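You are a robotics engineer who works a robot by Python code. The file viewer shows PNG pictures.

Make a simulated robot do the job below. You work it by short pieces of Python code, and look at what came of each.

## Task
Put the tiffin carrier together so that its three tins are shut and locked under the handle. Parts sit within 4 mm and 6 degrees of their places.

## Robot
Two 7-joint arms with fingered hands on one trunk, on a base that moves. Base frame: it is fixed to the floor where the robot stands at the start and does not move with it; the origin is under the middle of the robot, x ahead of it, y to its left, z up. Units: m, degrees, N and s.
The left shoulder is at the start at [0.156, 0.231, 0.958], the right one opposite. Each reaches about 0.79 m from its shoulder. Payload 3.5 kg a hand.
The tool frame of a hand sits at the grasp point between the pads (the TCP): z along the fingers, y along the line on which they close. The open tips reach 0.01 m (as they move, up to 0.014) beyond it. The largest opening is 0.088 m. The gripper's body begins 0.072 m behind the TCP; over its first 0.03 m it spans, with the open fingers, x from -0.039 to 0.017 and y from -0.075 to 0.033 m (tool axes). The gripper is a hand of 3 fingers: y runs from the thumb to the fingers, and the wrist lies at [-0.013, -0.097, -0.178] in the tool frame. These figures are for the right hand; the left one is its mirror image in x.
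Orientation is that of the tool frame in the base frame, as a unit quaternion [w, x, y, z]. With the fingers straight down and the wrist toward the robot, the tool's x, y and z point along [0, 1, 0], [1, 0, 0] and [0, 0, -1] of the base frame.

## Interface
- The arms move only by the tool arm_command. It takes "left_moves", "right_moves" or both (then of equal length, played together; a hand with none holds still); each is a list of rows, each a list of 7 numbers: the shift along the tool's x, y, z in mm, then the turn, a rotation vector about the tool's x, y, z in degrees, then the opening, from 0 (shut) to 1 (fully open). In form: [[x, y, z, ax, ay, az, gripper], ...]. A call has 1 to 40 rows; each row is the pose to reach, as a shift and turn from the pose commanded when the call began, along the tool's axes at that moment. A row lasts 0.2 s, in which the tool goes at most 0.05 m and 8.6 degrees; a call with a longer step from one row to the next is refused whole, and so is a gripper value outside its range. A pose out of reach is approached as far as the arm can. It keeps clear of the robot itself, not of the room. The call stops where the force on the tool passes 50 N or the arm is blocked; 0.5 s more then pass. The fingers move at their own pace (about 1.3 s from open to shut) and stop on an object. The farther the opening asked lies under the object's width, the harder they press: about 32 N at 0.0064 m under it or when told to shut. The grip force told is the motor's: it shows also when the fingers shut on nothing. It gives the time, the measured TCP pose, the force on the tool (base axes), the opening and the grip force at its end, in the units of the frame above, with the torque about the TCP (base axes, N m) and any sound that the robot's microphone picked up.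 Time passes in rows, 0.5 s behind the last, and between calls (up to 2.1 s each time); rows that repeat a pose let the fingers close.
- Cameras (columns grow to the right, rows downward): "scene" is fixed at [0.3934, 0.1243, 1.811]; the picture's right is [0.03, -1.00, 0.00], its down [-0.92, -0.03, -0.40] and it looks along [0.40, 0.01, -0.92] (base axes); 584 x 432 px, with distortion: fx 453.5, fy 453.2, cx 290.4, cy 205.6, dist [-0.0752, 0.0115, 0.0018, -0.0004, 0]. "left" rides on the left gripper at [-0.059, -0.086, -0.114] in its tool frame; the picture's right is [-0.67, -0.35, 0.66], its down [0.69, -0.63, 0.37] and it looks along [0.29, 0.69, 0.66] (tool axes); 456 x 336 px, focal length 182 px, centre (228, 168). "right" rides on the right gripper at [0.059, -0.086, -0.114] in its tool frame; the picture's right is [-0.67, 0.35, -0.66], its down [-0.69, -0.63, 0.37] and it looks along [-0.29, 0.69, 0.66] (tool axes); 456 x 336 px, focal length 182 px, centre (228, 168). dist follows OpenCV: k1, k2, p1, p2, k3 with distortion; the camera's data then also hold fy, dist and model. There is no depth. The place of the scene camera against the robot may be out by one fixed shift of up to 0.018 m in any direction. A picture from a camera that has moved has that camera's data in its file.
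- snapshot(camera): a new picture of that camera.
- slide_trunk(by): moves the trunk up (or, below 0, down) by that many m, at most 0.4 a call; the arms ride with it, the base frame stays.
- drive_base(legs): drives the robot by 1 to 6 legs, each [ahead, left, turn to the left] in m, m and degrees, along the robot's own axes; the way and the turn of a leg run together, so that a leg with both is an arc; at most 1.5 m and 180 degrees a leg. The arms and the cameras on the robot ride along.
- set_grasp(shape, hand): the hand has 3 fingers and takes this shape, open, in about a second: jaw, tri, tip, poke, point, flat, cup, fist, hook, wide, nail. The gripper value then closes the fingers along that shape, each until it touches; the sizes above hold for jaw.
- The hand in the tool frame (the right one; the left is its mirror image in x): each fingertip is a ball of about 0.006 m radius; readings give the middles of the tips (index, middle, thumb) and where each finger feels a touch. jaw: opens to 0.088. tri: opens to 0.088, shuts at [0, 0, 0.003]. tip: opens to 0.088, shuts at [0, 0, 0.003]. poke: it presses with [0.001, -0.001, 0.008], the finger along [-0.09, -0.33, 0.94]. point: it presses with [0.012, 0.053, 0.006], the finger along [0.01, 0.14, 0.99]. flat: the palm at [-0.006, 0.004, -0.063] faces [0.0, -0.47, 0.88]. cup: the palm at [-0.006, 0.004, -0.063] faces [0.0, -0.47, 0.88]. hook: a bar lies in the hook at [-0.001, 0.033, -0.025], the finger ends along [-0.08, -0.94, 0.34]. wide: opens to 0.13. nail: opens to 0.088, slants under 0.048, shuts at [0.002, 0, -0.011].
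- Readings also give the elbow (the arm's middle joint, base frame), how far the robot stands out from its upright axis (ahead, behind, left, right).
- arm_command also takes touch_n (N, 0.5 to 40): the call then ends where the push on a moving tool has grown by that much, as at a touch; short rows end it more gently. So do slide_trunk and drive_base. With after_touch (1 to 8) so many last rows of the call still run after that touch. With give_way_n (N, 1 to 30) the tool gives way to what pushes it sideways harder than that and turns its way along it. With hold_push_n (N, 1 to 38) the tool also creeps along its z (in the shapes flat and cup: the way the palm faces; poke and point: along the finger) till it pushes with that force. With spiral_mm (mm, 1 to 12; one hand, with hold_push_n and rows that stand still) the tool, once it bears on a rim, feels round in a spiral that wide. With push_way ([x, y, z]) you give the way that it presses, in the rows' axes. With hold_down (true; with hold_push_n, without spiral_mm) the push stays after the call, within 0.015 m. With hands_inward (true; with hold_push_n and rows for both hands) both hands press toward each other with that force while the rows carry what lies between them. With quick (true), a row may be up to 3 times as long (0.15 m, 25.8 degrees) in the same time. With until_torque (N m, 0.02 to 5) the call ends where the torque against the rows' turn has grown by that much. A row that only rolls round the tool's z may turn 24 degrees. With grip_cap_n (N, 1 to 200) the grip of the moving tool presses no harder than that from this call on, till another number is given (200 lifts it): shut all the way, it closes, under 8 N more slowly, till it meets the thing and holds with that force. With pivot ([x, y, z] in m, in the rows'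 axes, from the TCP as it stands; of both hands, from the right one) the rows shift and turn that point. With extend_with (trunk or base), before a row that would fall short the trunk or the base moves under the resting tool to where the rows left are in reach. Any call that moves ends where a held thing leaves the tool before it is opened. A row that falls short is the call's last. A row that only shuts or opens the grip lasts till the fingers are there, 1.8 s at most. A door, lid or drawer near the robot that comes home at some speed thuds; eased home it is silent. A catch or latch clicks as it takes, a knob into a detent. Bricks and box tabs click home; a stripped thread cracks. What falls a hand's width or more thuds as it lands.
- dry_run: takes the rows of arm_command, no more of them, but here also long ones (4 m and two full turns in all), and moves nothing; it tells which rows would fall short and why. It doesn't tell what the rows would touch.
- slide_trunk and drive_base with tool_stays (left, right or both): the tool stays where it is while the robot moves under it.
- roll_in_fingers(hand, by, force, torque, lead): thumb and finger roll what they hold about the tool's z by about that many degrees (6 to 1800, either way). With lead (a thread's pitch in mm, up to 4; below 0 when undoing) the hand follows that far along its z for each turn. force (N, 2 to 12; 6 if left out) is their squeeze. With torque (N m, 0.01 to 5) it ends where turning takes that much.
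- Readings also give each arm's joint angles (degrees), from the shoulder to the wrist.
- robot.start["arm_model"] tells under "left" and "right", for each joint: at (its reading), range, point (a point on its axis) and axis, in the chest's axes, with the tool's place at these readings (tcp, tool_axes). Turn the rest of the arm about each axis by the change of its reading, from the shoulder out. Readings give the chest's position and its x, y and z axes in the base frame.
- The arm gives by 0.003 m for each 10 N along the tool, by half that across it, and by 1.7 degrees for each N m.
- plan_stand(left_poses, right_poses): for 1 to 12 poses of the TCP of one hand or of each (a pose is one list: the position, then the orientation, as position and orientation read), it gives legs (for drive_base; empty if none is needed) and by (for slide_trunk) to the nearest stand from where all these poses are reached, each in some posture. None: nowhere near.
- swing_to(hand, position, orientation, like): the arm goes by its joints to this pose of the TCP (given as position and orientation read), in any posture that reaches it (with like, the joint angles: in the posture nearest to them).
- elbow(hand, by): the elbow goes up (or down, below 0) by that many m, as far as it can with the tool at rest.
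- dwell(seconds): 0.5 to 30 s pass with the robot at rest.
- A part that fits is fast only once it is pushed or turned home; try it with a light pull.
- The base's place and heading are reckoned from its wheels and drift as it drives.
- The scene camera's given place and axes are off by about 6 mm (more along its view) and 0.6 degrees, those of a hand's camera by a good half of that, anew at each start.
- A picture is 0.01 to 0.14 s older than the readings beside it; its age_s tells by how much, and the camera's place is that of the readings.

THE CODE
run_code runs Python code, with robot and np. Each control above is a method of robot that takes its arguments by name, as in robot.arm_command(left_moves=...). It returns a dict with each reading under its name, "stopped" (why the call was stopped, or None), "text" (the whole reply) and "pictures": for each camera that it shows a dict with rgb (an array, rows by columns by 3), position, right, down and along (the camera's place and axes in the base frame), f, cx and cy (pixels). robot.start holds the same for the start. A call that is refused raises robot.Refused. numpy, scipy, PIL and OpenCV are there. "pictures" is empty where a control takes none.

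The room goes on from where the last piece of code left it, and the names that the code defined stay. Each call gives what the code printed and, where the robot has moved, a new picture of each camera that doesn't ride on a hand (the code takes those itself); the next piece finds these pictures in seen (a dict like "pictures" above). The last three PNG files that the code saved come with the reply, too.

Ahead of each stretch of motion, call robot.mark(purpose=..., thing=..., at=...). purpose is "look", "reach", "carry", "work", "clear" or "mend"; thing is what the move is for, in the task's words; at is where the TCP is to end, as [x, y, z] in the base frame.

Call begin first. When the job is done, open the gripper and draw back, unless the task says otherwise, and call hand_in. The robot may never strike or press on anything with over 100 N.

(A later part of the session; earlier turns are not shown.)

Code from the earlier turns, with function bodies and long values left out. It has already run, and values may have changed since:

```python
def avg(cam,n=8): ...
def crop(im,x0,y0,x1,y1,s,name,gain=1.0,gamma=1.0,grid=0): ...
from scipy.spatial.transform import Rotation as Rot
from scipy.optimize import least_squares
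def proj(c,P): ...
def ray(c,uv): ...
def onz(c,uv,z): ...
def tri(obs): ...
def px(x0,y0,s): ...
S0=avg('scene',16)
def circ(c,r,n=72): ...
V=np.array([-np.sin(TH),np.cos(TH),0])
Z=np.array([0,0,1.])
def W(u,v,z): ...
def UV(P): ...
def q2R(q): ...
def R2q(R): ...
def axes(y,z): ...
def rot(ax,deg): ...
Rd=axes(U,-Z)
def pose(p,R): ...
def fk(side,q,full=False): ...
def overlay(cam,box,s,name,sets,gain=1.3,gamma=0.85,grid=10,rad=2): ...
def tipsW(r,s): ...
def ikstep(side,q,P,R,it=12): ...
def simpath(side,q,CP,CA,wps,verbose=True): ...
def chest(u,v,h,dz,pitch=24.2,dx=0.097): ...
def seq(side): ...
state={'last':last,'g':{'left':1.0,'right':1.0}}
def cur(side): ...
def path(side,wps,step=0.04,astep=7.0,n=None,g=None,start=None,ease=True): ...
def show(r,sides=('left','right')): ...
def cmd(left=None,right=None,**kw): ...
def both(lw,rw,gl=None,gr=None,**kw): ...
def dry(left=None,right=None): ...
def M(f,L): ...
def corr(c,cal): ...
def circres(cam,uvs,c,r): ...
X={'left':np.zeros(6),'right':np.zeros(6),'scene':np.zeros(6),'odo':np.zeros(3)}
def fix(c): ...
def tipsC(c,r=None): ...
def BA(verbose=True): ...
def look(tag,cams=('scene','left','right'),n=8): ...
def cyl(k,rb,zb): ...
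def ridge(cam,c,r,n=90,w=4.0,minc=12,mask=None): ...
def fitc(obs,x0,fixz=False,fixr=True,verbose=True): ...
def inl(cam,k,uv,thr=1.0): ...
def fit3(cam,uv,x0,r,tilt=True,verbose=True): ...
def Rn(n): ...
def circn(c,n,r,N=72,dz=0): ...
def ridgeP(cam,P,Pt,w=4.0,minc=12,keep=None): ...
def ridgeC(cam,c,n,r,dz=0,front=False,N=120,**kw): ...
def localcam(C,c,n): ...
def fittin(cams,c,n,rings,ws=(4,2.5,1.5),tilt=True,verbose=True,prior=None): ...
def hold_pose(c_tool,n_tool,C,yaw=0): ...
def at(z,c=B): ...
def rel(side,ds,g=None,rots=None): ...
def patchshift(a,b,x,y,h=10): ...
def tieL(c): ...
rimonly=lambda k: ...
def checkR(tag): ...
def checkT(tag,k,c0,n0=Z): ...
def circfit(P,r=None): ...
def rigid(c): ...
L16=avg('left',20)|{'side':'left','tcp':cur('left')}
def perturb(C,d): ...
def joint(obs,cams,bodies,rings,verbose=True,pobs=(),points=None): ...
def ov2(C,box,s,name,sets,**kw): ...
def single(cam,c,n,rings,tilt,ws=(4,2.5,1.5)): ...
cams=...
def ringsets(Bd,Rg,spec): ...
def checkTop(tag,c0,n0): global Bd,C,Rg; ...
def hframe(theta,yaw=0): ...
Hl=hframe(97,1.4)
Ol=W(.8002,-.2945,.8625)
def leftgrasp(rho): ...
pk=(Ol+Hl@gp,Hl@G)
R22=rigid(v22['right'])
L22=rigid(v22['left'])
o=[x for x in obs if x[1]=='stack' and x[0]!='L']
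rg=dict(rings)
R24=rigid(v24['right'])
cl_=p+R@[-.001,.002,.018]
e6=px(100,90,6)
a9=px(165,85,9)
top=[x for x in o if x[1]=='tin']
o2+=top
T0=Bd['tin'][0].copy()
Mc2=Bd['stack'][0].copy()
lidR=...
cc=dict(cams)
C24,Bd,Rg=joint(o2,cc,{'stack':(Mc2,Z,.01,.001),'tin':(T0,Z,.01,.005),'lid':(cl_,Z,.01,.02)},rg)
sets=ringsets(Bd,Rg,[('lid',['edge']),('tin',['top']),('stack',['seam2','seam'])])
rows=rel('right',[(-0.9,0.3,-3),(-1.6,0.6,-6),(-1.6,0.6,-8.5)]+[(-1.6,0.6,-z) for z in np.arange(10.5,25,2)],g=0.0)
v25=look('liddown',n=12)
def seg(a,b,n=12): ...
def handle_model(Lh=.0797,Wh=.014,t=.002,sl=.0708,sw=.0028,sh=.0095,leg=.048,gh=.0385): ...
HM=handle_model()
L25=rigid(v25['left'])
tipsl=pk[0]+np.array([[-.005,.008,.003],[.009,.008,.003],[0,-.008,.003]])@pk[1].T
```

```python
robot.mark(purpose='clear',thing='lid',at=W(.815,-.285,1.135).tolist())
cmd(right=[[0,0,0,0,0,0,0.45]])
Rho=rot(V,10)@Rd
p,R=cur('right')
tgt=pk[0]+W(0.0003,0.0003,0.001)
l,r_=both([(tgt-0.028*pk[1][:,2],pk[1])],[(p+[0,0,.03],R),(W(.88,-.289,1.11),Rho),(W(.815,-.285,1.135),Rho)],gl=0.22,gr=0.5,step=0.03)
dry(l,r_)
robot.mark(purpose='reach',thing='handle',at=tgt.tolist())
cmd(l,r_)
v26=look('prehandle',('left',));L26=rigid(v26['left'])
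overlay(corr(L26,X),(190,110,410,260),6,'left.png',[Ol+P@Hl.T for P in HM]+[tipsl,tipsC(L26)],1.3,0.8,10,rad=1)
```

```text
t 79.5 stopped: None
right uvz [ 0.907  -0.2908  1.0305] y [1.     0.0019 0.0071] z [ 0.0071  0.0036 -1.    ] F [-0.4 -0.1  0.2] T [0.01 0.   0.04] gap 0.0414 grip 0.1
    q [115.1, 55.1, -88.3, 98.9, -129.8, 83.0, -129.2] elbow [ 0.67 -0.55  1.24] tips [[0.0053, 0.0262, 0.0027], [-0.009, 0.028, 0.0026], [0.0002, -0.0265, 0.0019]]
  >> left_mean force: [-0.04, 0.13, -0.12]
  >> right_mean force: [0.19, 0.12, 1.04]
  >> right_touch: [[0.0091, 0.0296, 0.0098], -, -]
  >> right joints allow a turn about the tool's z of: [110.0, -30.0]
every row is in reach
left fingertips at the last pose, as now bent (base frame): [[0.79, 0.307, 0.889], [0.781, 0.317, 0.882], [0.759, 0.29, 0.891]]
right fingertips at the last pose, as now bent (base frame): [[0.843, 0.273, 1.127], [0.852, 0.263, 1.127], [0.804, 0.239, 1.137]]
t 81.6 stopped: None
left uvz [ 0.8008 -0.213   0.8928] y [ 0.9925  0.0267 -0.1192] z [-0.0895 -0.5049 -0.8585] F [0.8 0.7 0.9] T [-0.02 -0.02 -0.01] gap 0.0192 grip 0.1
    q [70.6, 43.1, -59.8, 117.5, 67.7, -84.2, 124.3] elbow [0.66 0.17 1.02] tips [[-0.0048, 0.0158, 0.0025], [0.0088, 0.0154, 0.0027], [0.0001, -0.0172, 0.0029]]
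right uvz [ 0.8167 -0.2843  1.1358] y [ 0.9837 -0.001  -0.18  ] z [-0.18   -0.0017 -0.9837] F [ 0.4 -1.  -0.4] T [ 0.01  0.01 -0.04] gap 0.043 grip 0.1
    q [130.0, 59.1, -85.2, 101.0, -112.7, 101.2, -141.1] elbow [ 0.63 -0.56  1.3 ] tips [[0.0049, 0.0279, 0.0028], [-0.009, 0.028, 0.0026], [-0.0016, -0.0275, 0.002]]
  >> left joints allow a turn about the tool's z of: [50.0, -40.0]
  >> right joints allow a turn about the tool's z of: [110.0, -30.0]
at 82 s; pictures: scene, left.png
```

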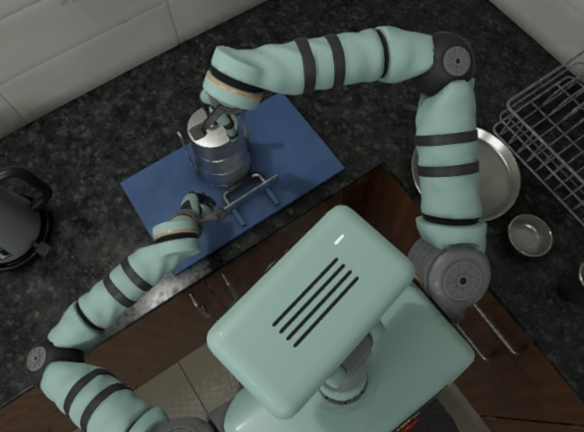

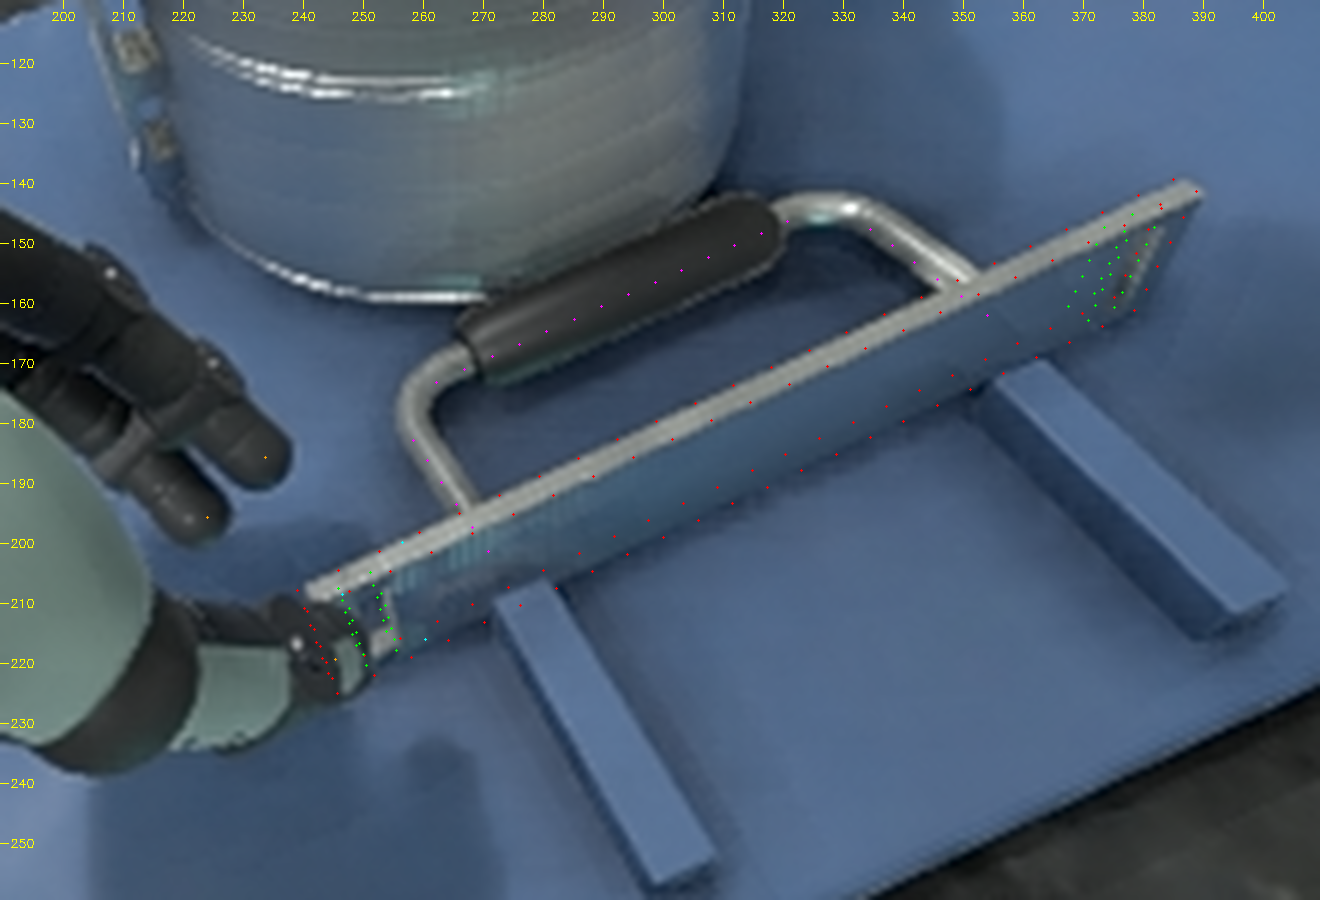

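```python
p,R=cur('left');d=R.T@(tgt+W(0,-.0006,0)-p)*1000;print(d)
rows=[[round(float(x),2) for x in np.r_[d[:2]*min(1,f*2),d[2]*f,0,0,0,g]] for f,g in ((.2,.22),(.45,.22),(.7,.22),(.88,.2),(1,.2))]
r=cmd(left=rows,touch_n=3)
if not r['stopped']:
    r=cmd(left=[[0,0,0,0,0,0,0.0]],grip_cap_n=200)
v27=look('handlegrasp',('left',));L27=rigid(v27['left'])
overlay(corr(L27,X),(180,90,400,250),6,'left.png',[Ol+P@Hl.T for P in HM]+[tipsl,tipsC(L27)],1.3,0.8,10,rad=1)
```

```text
[-0.9135  1.184  29.7575]
t 83.9 stopped: stopped in row 5 (left hand): the force on the tool changed by as much as was asked; the commanded pose now lies on the row's line, as far along as the tool got
left uvz [ 0.7998 -0.2303  0.869 ] y [ 0.9926  0.0271 -0.1183] z [-0.0888 -0.5027 -0.8599] F [ 0.3 -2.1  3.6] T [ 0.01 -0.06  0.  ] gap 0.0168 grip 0.1
    q [68.9, 39.1, -61.7, 114.9, 62.8, -83.5, 124.7] elbow [0.65 0.15 1.  ] tips [[-0.0044, 0.0146, 0.0034], [0.0091, 0.014, 0.0035], [0.0004, -0.0167, 0.0033]]
  >> left_touch: [-, [0.0127, 0.012, 0.0098], -]
  >> left joints allow a turn about the tool's z of: [50.0, -40.0]
  >> stopped in row 5 (left hand): the force on the tool changed by as much as was asked; the commanded pose now lies on the row's line, as far along as the tool got
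at 84 s; pictures: scene, left.png
```

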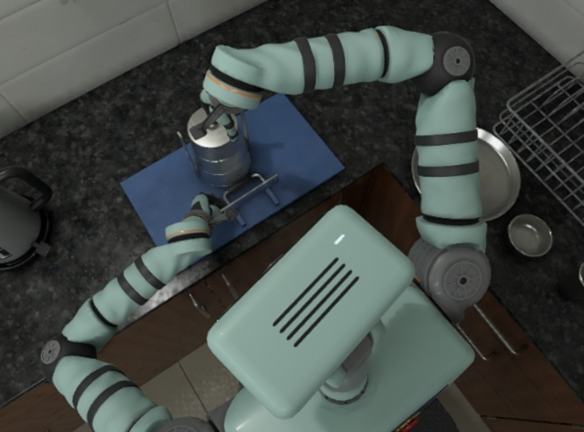

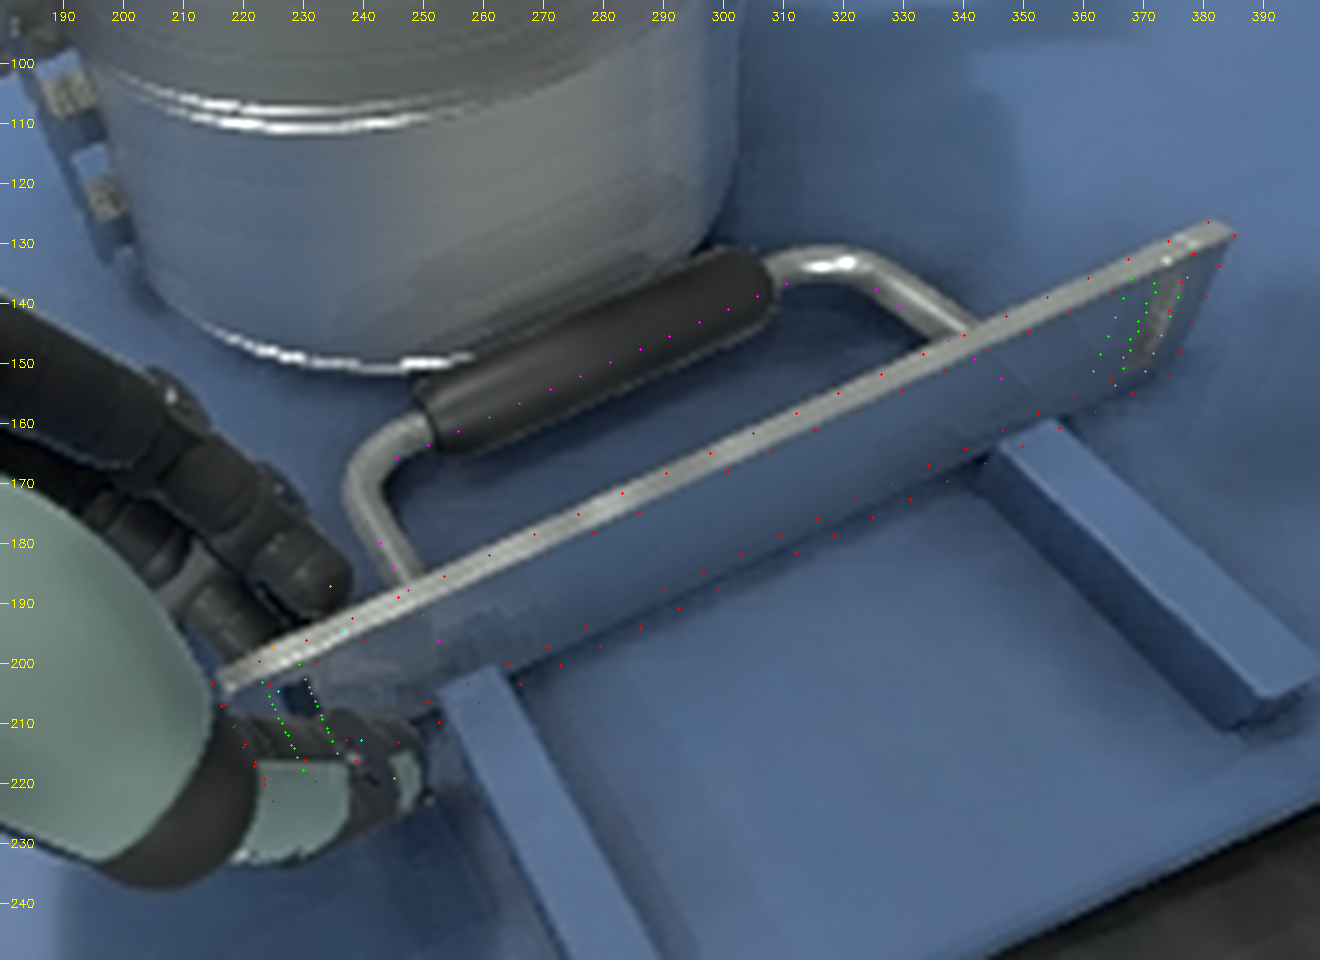

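```python
rows=rel('left',[(0,0,1.8),(0,0,1.8)],g=[.15,0.0])
r=cmd(left=rows,grip_cap_n=200)
tt=[ln for ln in r['text'].split('\n') if 'touch' in ln];print(tt)
if r['left_grasp_force']>20 and tt and '-,' not in tt[0] and ', -]' not in tt[0]:
    robot.mark(purpose='carry',thing='handle',at=W(.78,-.215,1.035).tolist())
    rows=rel('left',[(0,0,3),(-1,0,10),(-4,0,21),(-9,0,32),(-12,0,38)],g=0.0)
    r=cmd(left=rows)
v28=look('handlelift',('left','scene','right'));L28=rigid(v28['left'])
p,R=L28['tcp'];p7,R7_=L27['tcp']
Ot=R7_.T@(Ol-(p7+[0,0,.0012]));Ht=R7_.T@Hl
overlay(corr(L28,X),(180,90,420,270),5,'left.png',[p+R@Ot+P@(R@Ht).T for P in HM],1.3,0.8,10,rad=1)
overlay(corr(v28['scene']|{'side':'scene'},X),(190,150,300,240),10,'a.png',[p+R@Ot+P@(R@Ht).T for P in HM],1.3,0.8,10,rad=1)
```

```text
t 84.8 stopped: None
left uvz [ 0.8009 -0.2276  0.8685] y [ 0.9923  0.0283 -0.1205] z [-0.09   -0.5037 -0.8592] F [-0.1 -0.5  0.9] T [-0.03 -0.02 -0.02] gap 0.0092 grip 22.6
    q [69.0, 39.1, -61.6, 114.8, 63.1, -83.4, 124.6] elbow [0.66 0.15 1.  ] tips [[-0.0023, 0.0065, 0.0005], [0.0091, 0.0082, 0.0024], [-0.0002, -0.004, 0.0]]
  >> left_touch: [[-0.0032, 0.0041, 0.0002], [0.01, 0.0053, 0.0009], [-0.0012, -0.0008, -0.0008]]
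  >> left joints allow a turn about the tool's z of: [50.0, -40.0]
['left_touch: [[-0.0032, 0.0041, 0.0002], [0.01, 0.0053, 0.0009], [-0.0012, -0.0008, -0.0008]]']
t 86.2 stopped: None
left uvz [ 0.7887 -0.2293  0.9072] y [ 0.9924  0.0266 -0.12  ] z [-0.0904 -0.5034 -0.8593] F [ 0.   0.9 -0.4] T [0.07 0.04 0.  ] gap 0.0057 grip 24.7
    q [73.0, 40.6, -59.9, 119.0, 69.5, -89.0, 129.1] elbow [0.67 0.15 1.02] tips [[-0.004, 0.0075, 0.003], [0.0086, 0.0055, 0.0028], [-0.0006, -0.0027, -0.0002]]
  >> left_touch: [[-0.0054, 0.0046, 0.0017], [0.0093, 0.0035, 0.0004], [-0.0009, 0.0015, 0.0013]]
  >> left joints allow a turn about the tool's z of: [50.0, -40.0]
at 86 s; pictures: scene, left.png, a.png
```

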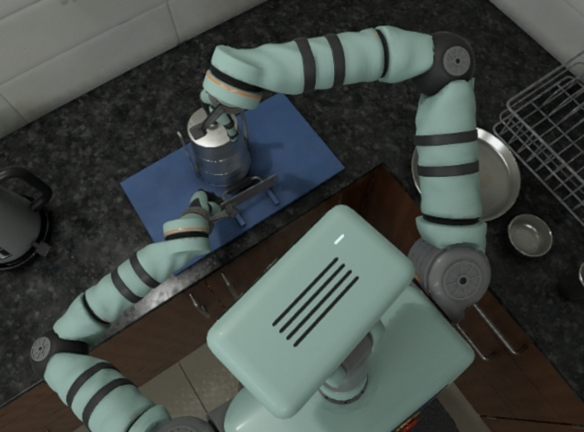

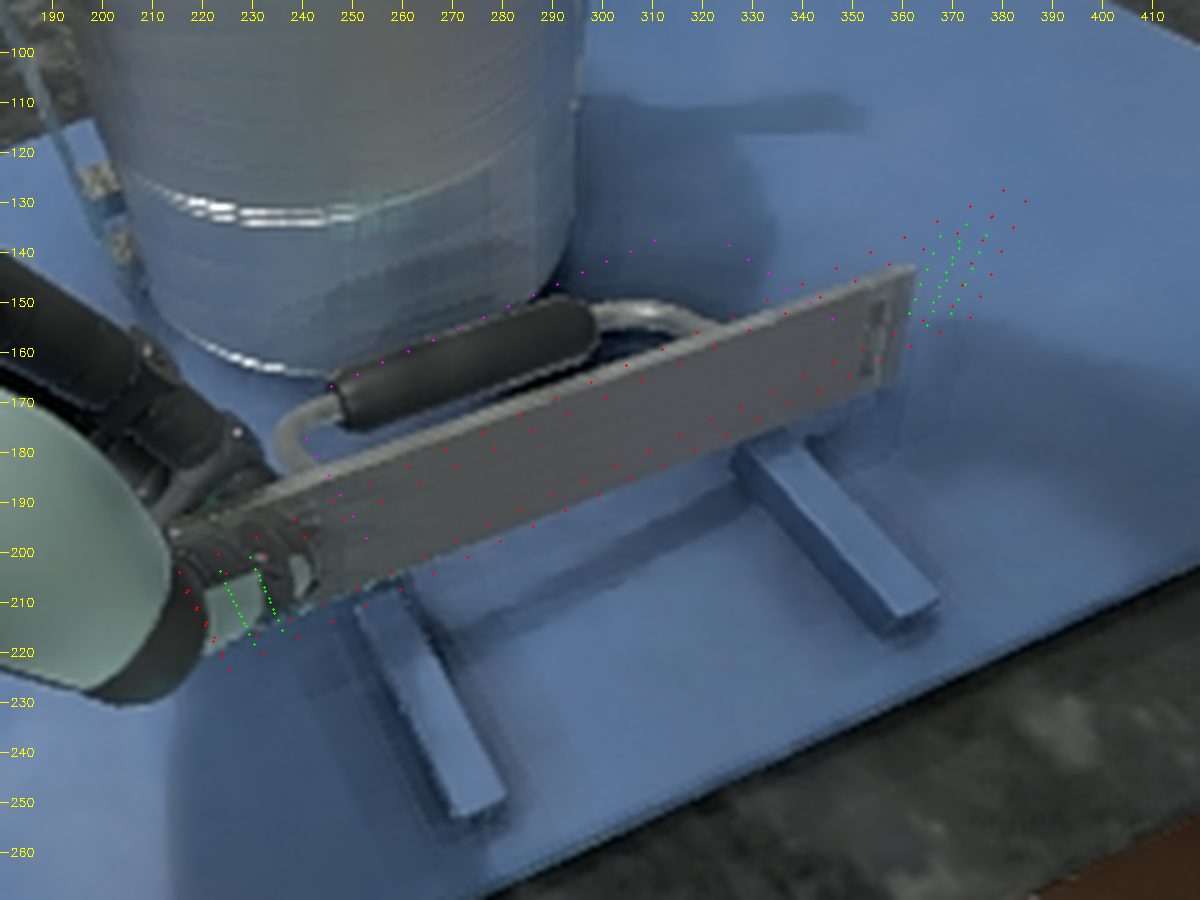

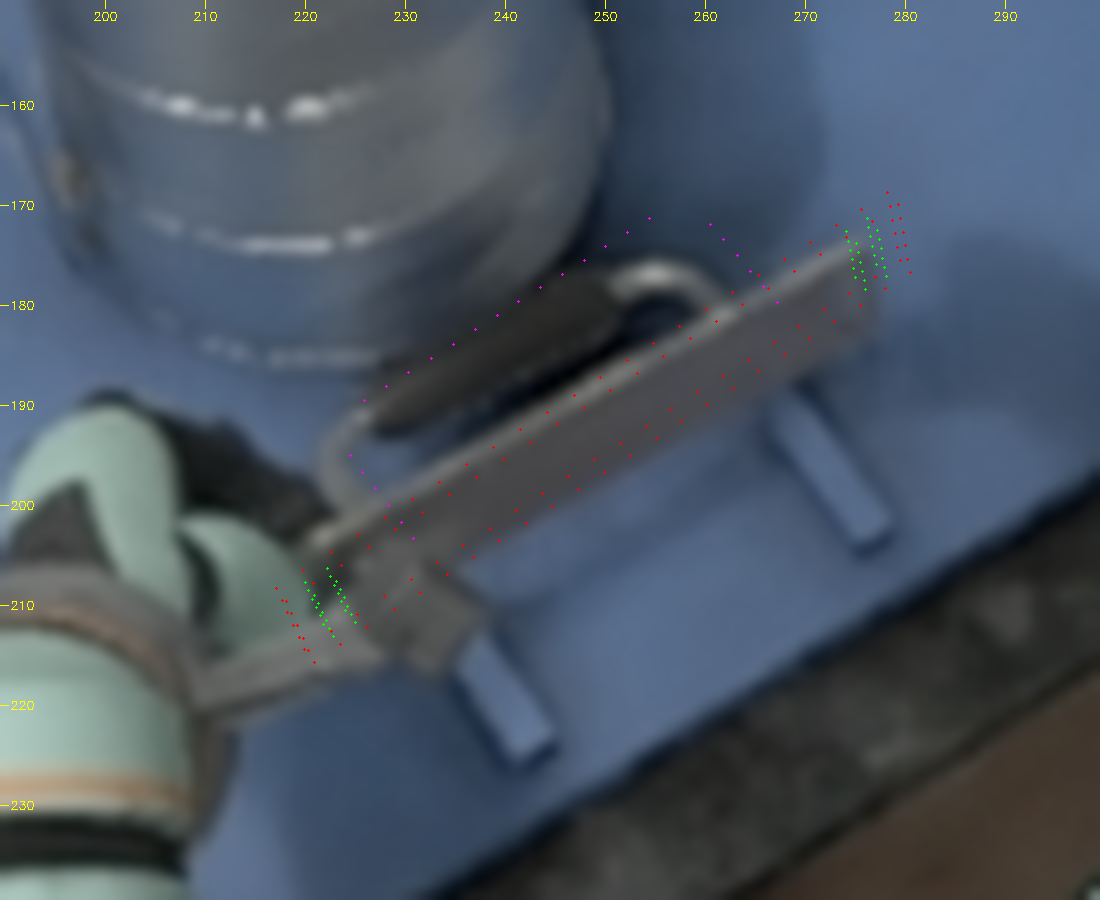

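```python
HD=dict(L=.0795,Wd=.013,t=.002,sl=.0708,sw=.0028,sh=.009,leg=.048,gh=.0385,gl=.031)
def hp_(name,D=None):
    D=D or HD
    if name[0]=='c': return np.array([{'L':1,'R':-1}[name[1]]*D['L'],{'+':1,'-':-1,'0':0}[name[2]]*D['Wd'],{'t':1,'u':-1,'m':0}[name[3]]*D['t']])
    if name[0]=='g': return np.array([{'L':1,'R':-1}[name[1]]*D['gl'],0,D['gh']])
    if name[0]=='l': return np.array([{'L':1,'R':-1}[name[1]]*D['leg'],0,{'0':0,'1':.03}[name[2]]])
    if name[0]=='s': # s, side, i/o/m, +/-/0, t/u/m
        s={'L':1,'R':-1}[name[1]];return np.array([s*(D['sl']+{'i':-1,'o':1,'m':0}[name[2]]*D['sw']),{'+':1,'-':-1,'0':0}[name[3]]*D['sh'],{'t':1,'u':-1,'m':0}[name[4]]*D['t']])
def hres(C,O,Hm,ob,D=None):
    out=[]
    for f,uv in ob:
        if isinstance(f,str): out+=list(proj(C,O+Hm@hp_(f,D))[0]-uv)
        else:
            a,b=proj(C,[O+Hm@hp_(f[0],D),O+Hm@hp_(f[1],D)]);t=(b-a)/np.linalg.norm(b-a);out.append((uv-a)@[-t[1],t[0]])
    return np.array(out)
def hfit(obsl,O,Hm):
    def f(x): return np.concatenate([hres(C,O+x[:3],Rot.from_rotvec(x[3:]).as_matrix()@Hm,ob)*wt for C,ob,wt in obsl])
    s=least_squares(f,np.full(6,1e-4),x_scale=[.001]*3+[.02]*3,loss='soft_l1')
    O=O+s.x[:3];Hm=Rot.from_rotvec(s.x[3:]).as_matrix()@Hm
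    print('O',UV(O),'a',UV(Hm[:,0]),'h',UV(Hm[:,2]),'res',np.round(s.fun,1));return O,Hm
def OB(f,L): return [(n,f(*q)) for n,q in L]
Ep=('cL+u','cR+u');Em=('cL-u','cR-u');Ept=('cL+t','cR+t');Emt=('cL-t','cR-t');Gx=('gL','gR');LL=('lL0','lL1');LR=('lR0','lR1')
obL=OB(px(180,90,5),[('cR+u',(916,272)),('cR+t',(908,264)),('cR-u',(895,387)),(Ep,(300,484)),(Ep,(500,414)),(Ep,(700,345)),(Em,(350,598)),(Em,(550,517)),(Em,(750,440)),('gL',(342,404)),('gR',(585,323)),(LR,(705,324)),(LL,(298,460))])
obS=OB(px(190,150,10),[('cR+m',(868,243)),('cR-u',(879,337)),(('cL+m','cR+m'),(320,537)),(('cL+m','cR+m'),(560,405)),('gR',(610,292)),('gL',(374,412)),(Em,(560,510))])
O1,H1=hfit([(corr(L28,X),obL,1),(corr(S0,X),obS,1)],p+R@Ot,R@Ht)
O1,H1=hfit([(corr(L28,X),obL,1)],O1,H1)
Ot=R.T@(O1-p);Ht=R.T@H1;print(Ot,Ht)
print('tips in handle frame',(L28['tips']-Ot)@Ht)
HM=handle_model(Lh=.0795,Wh=.013)
overlay(corr(L28,X),(180,90,420,270),5,'left.png',[O1+P@H1.T for P in HM],1.3,0.8,10,rad=1)
```

```text
O [ 0.7909 -0.291   0.897 ] a [-0.0527  0.9701  0.2368] h [ 0.9231  0.1378 -0.359 ] res [ 1.8 -0.3 -0.6  0.2  0.2 -0.3 -0.1 -0.4 -0.5  0.1 -0.5 -0.4 -0.2 -0.6 -0.6  0.3  1.6 -0.3 -0.  -1.4  0.3 -1.4  0.9  0.8 -1.  -0.1  0.  -0.1  0.7]
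O [ 0.7918 -0.2912  0.8956] a [-0.0476  0.9731  0.2255] h [ 0.9225  0.1294 -0.3637] res [ 1.5 -0.5 -0.9  0.   0.2 -0.6 -0.1 -0.3 -0.3  0.4 -0.2 -0.1 -0.  -0.4 -0.5  0.3  1.6 -0.3]
[-0.048   0.0028  0.0408] [[ 0.7322 -0.646   0.2158]
 [-0.0485  0.2666  0.9626]
 [-0.6794 -0.7153  0.1639]]
tips in handle frame [[ 0.0577 -0.0001  0.0078]
 [ 0.0671 -0.0086  0.0086]
 [ 0.0628 -0.0027 -0.0018]]
at 86 s; pictures: left.png
```

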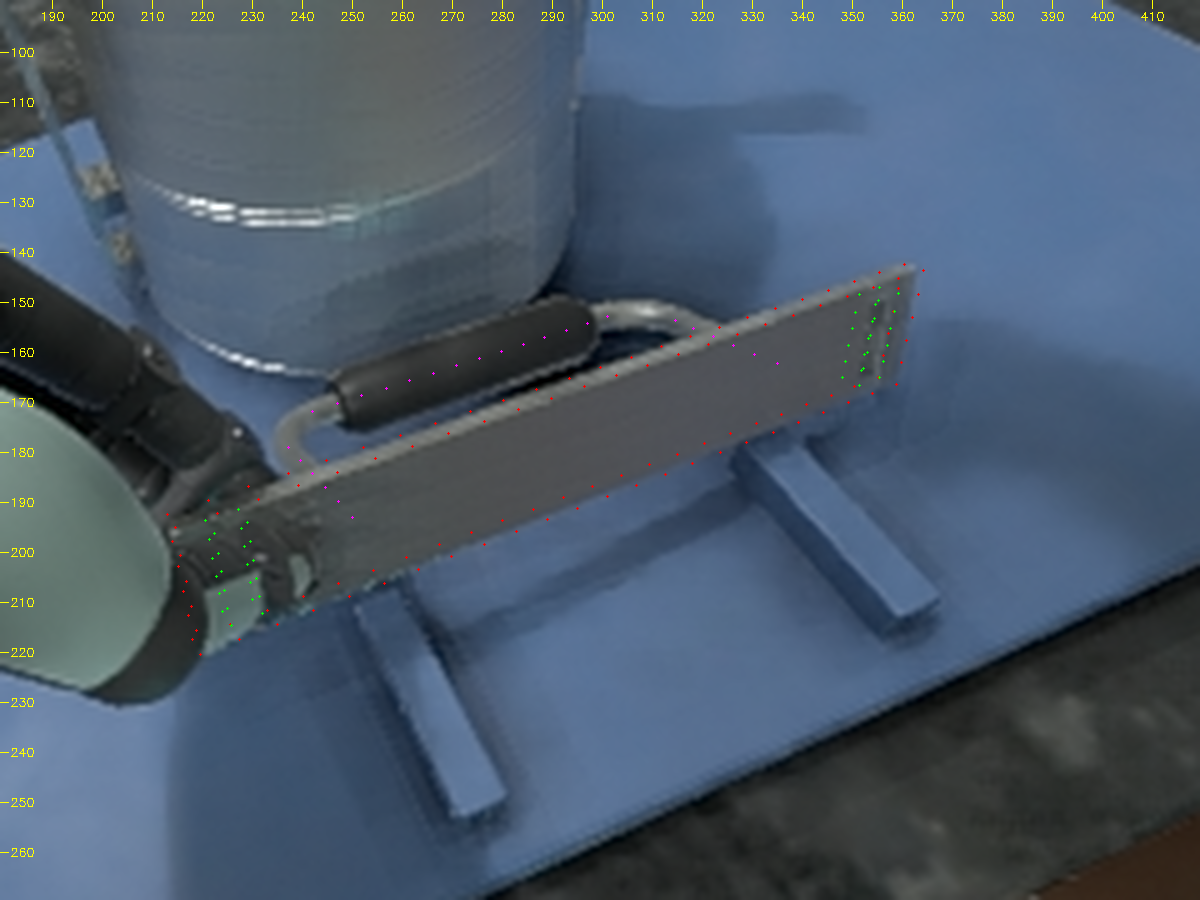

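```python
def lpose(O,Hm):
    R=Hm@Ht.T;return O-R@Ot,R
CP=np.array(state['last']['chest position']);CA=np.array(state['last']['chest axes']).T
for th,yaw,O in ((35,0,W(.775,-.29,1.02)),(40,0,W(.775,-.29,1.02)),(35,0,W(.78,-.30,1.04))):
    w=[lpose(W(.778,-.291,.945),hframe(95,0)),lpose(O,hframe(th,yaw))]
    print(th,UV(w[-1][0]),UV(w[-1][1].T),'wrist',UV(w[-1][0]+w[-1][1]@[.013,-.097,-.178]),'cam',UV(w[-1][0]+w[-1][1]@[-.059,-.086,-.114]))
    simpath('left',state['last']['left_joint angles'],CP,CA,[('a',*w[0]),('b',*w[1])])
    dry(left=path('left',w,step=0.025,astep=6))
```

```text
35 [ 0.7776 -0.227   1.0193] [[ 0.6529  0.7322 -0.1937]
 [ 0.3337 -0.0485  0.9414]
 [ 0.6799 -0.6794 -0.276 ]] wrist [ 0.6327 -0.0919  0.9746] cam [ 0.6329 -0.1886  0.9813]
  a        err 0mm 0.0deg q [ 61  44 -54 129  44 -74 122] elbow [0.63 0.18 0.98]
  b        err 0mm 0.0deg q [ 47  41 -57 130 -37 -53 116] elbow [0.58 0.19 0.92]
every row is in reach
left fingertips at the last pose, as now bent (base frame): [[0.765, 0.274, 1.026], [0.765, 0.286, 1.022], [0.76, 0.275, 1.016]]
40 [ 0.7776 -0.227   1.0191] [[ 0.6336  0.7322 -0.2499]
 [ 0.4145 -0.0485  0.9088]
 [ 0.6533 -0.6794 -0.3342]] wrist [ 0.6293 -0.0919  0.9872] cam [ 0.6301 -0.1886  0.9938]
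  a        err 0mm 0.0deg q [ 61  44 -54 129  44 -74 122] elbow [0.63 0.18 0.98]
  b        err 0mm 0.0deg q [ 49  41 -57 132 -27 -56 114] elbow [0.59 0.19 0.93]
every row is in reach
left fingertips at the last pose, as now bent (base frame): [[0.766, 0.274, 1.025], [0.765, 0.286, 1.021], [0.759, 0.275, 1.016]]
35 [ 0.7826 -0.237   1.0393] [[ 0.6529  0.7322 -0.1937]
 [ 0.3337 -0.0485  0.9414]
 [ 0.6799 -0.6794 -0.276 ]] wrist [ 0.6377 -0.1019  0.9946] cam [ 0.6379 -0.1986  1.0013]
  a        err 0mm 0.0deg q [ 61  44 -54 129  44 -74 122] elbow [0.63 0.18 0.98]
  b        err 0mm 0.0deg q [ 51  40 -57 130 -31 -55 114] elbow [0.6  0.18 0.93]
every row is in reach
left fingertips at the last pose, as now bent (base frame): [[0.775, 0.269, 1.046], [0.775, 0.281, 1.042], [0.769, 0.27, 1.036]]
at 86 s; pictures: scene
```

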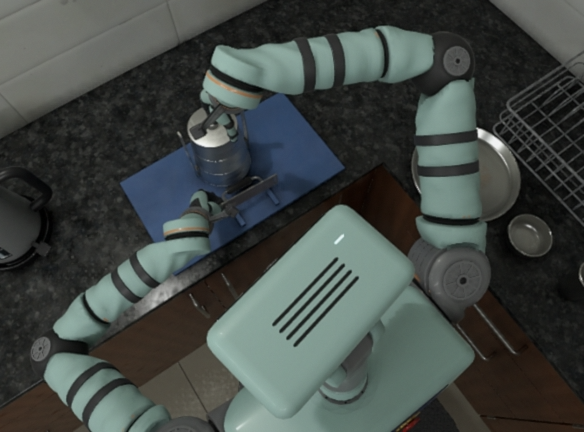

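```python
w=[lpose(W(.778,-.291,.955),hframe(95,0)),lpose(W(.778,-.29,1.04),hframe(33,0))]
robot.mark(purpose='carry',thing='handle',at=w[-1][0].tolist())
r=cmd(left=path('left',w,step=0.02,astep=5.5))
v29=look('handover',n=12);L29=rigid(v29['left']);R29=rigid(v29['right'])
p,R=L29['tcp'];O1=p+R@Ot;H1=R@Ht
sets=[O1+P@H1.T for P in HM]
overlay(corr(L29,X),(170,70,420,270),5,'left.png',sets,1.3,0.8,10,rad=1)
overlay(corr(R29,X),(40,130,300,336),5,'right.png',sets,1.3,0.8,10,rad=1)
overlay(corr(v29['scene'],X),(170,110,300,230),9,'a.png',sets,1.3,0.8,10,rad=1)
```

```text
t 90.7 stopped: None
left uvz [ 0.7803 -0.2268  1.039 ] y [ 0.3046 -0.0464  0.9513] z [ 0.6892 -0.6786 -0.2538] F [-0.  -0.7 -1.3] T [ 0.03  0.03 -0.01] gap 0.0001 grip 32.2
    q [54.2, 43.9, -61.6, 131.7, -34.4, -59.1, 120.8] elbow [0.61 0.19 0.96] tips [[-0.0033, -0.0151, -0.0082], [0.012, 0.0133, 0.0061], [0.0099, 0.0125, -0.0065]]
  >> left_touch: [-, [0.0133, 0.0171, 0.0006], [0.0126, 0.0129, -0.0023]]
  >> left joints allow a turn about the tool's z of: [230.0, -80.0]
at 91 s; pictures: scene, left.png, right.png, a.png
```

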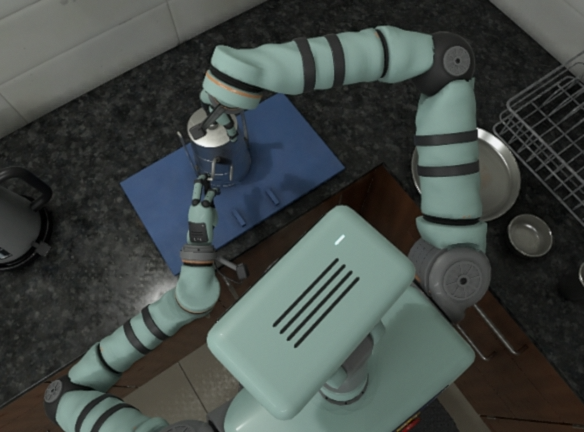

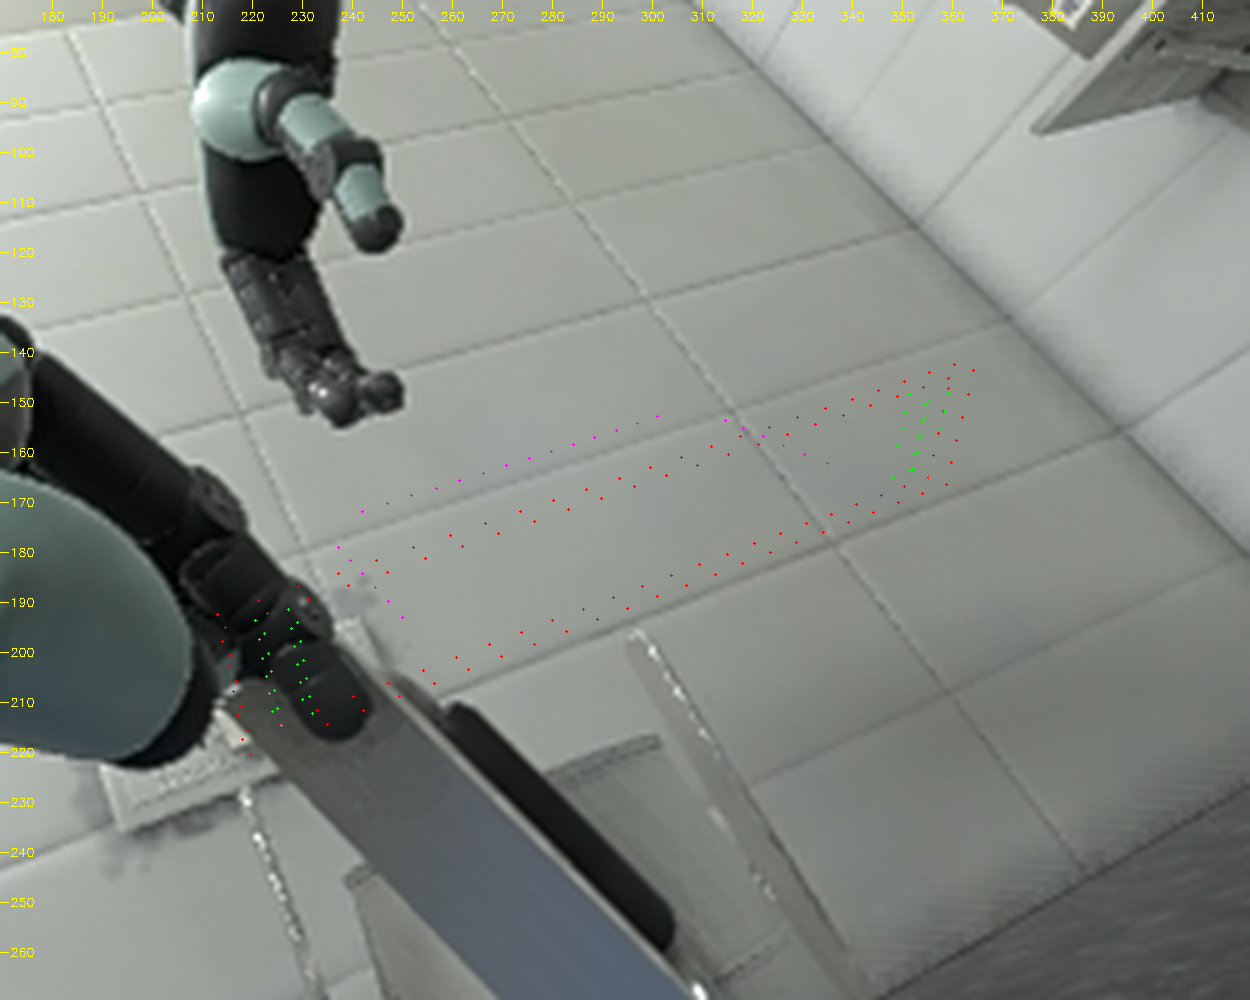

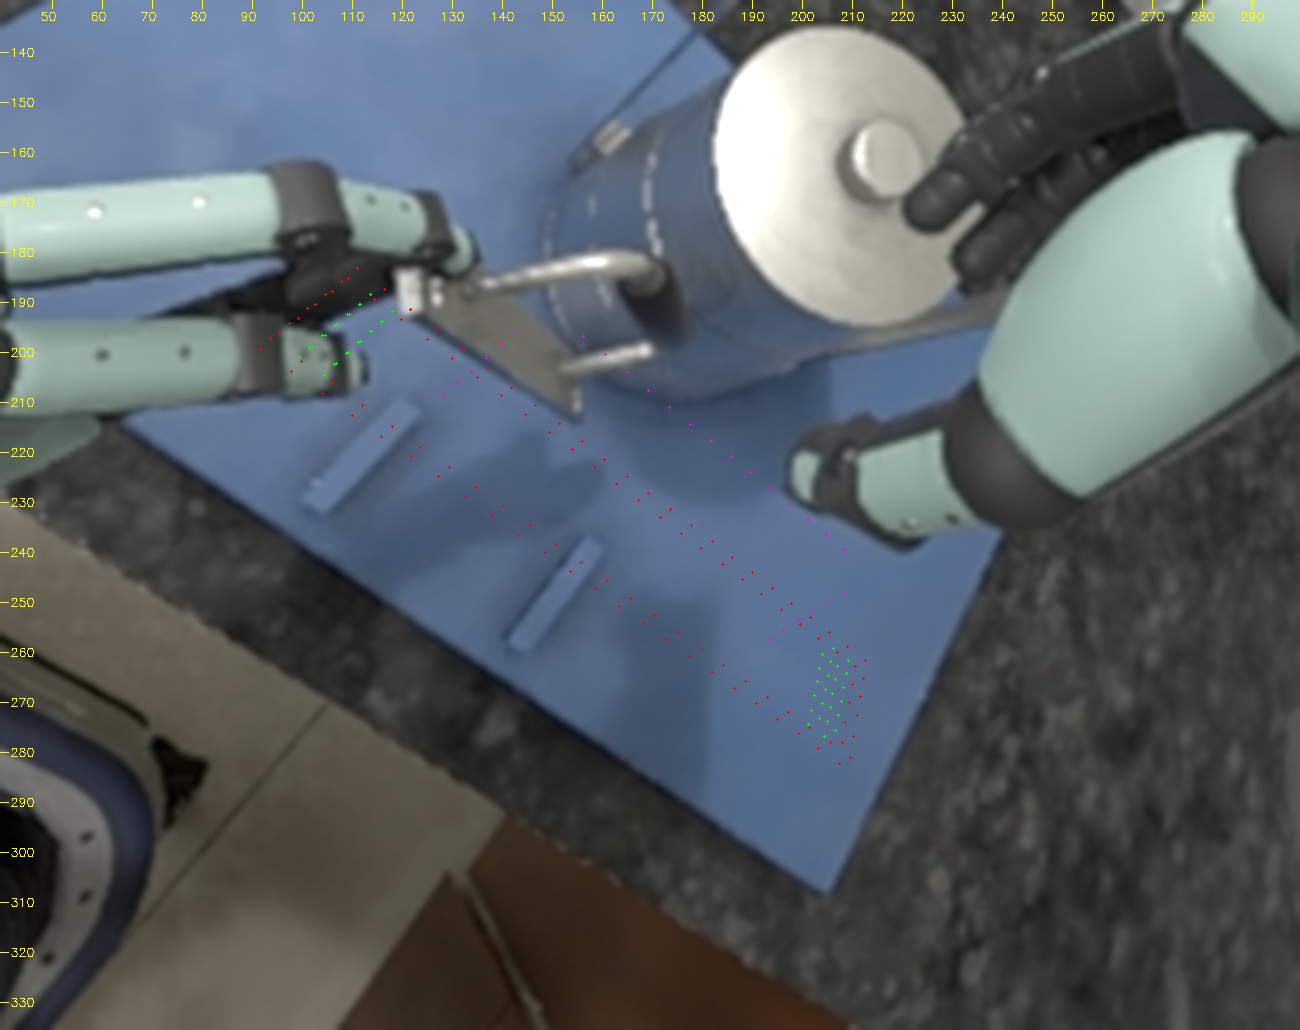

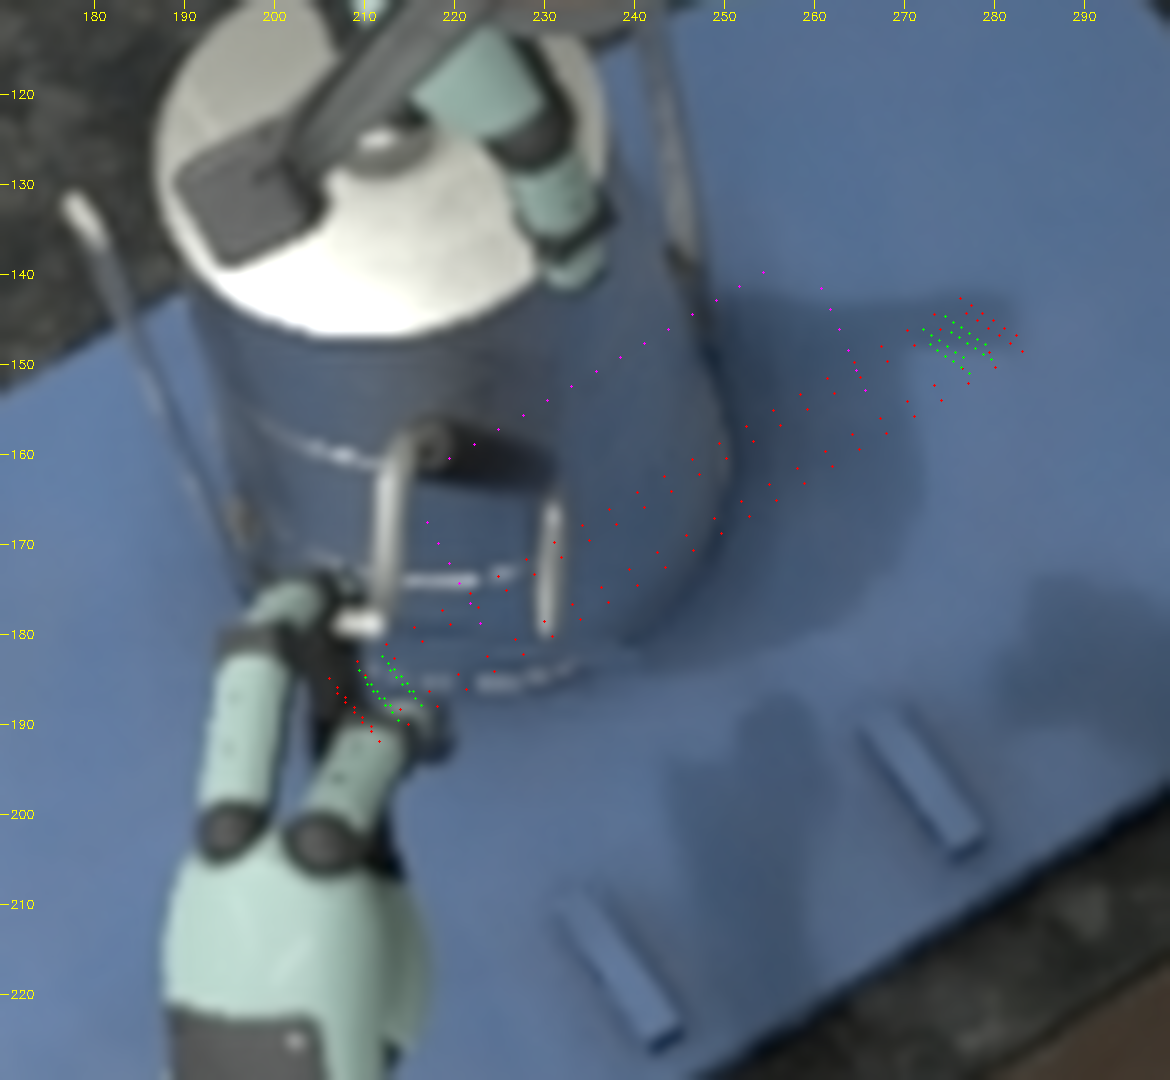

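```python
crop(L29['rgb'],190,160,370,336,7,'left.png',1.3,0.8,10)
crop(R29['rgb'],90,160,190,225,12,'right.png',1.3,0.8,10)
crop(v29['scene']['rgb'],190,150,245,200,20,'a.png',1.5,0.9,10)
print(UV(tipsC(L29)))
```

```text
[[ 0.7679 -0.2229  1.0273]
 [ 0.7964 -0.2227  1.048 ]
 [ 0.7861 -0.2157  1.0508]]
at 91 s; pictures: left.png, right.png, a.png
```

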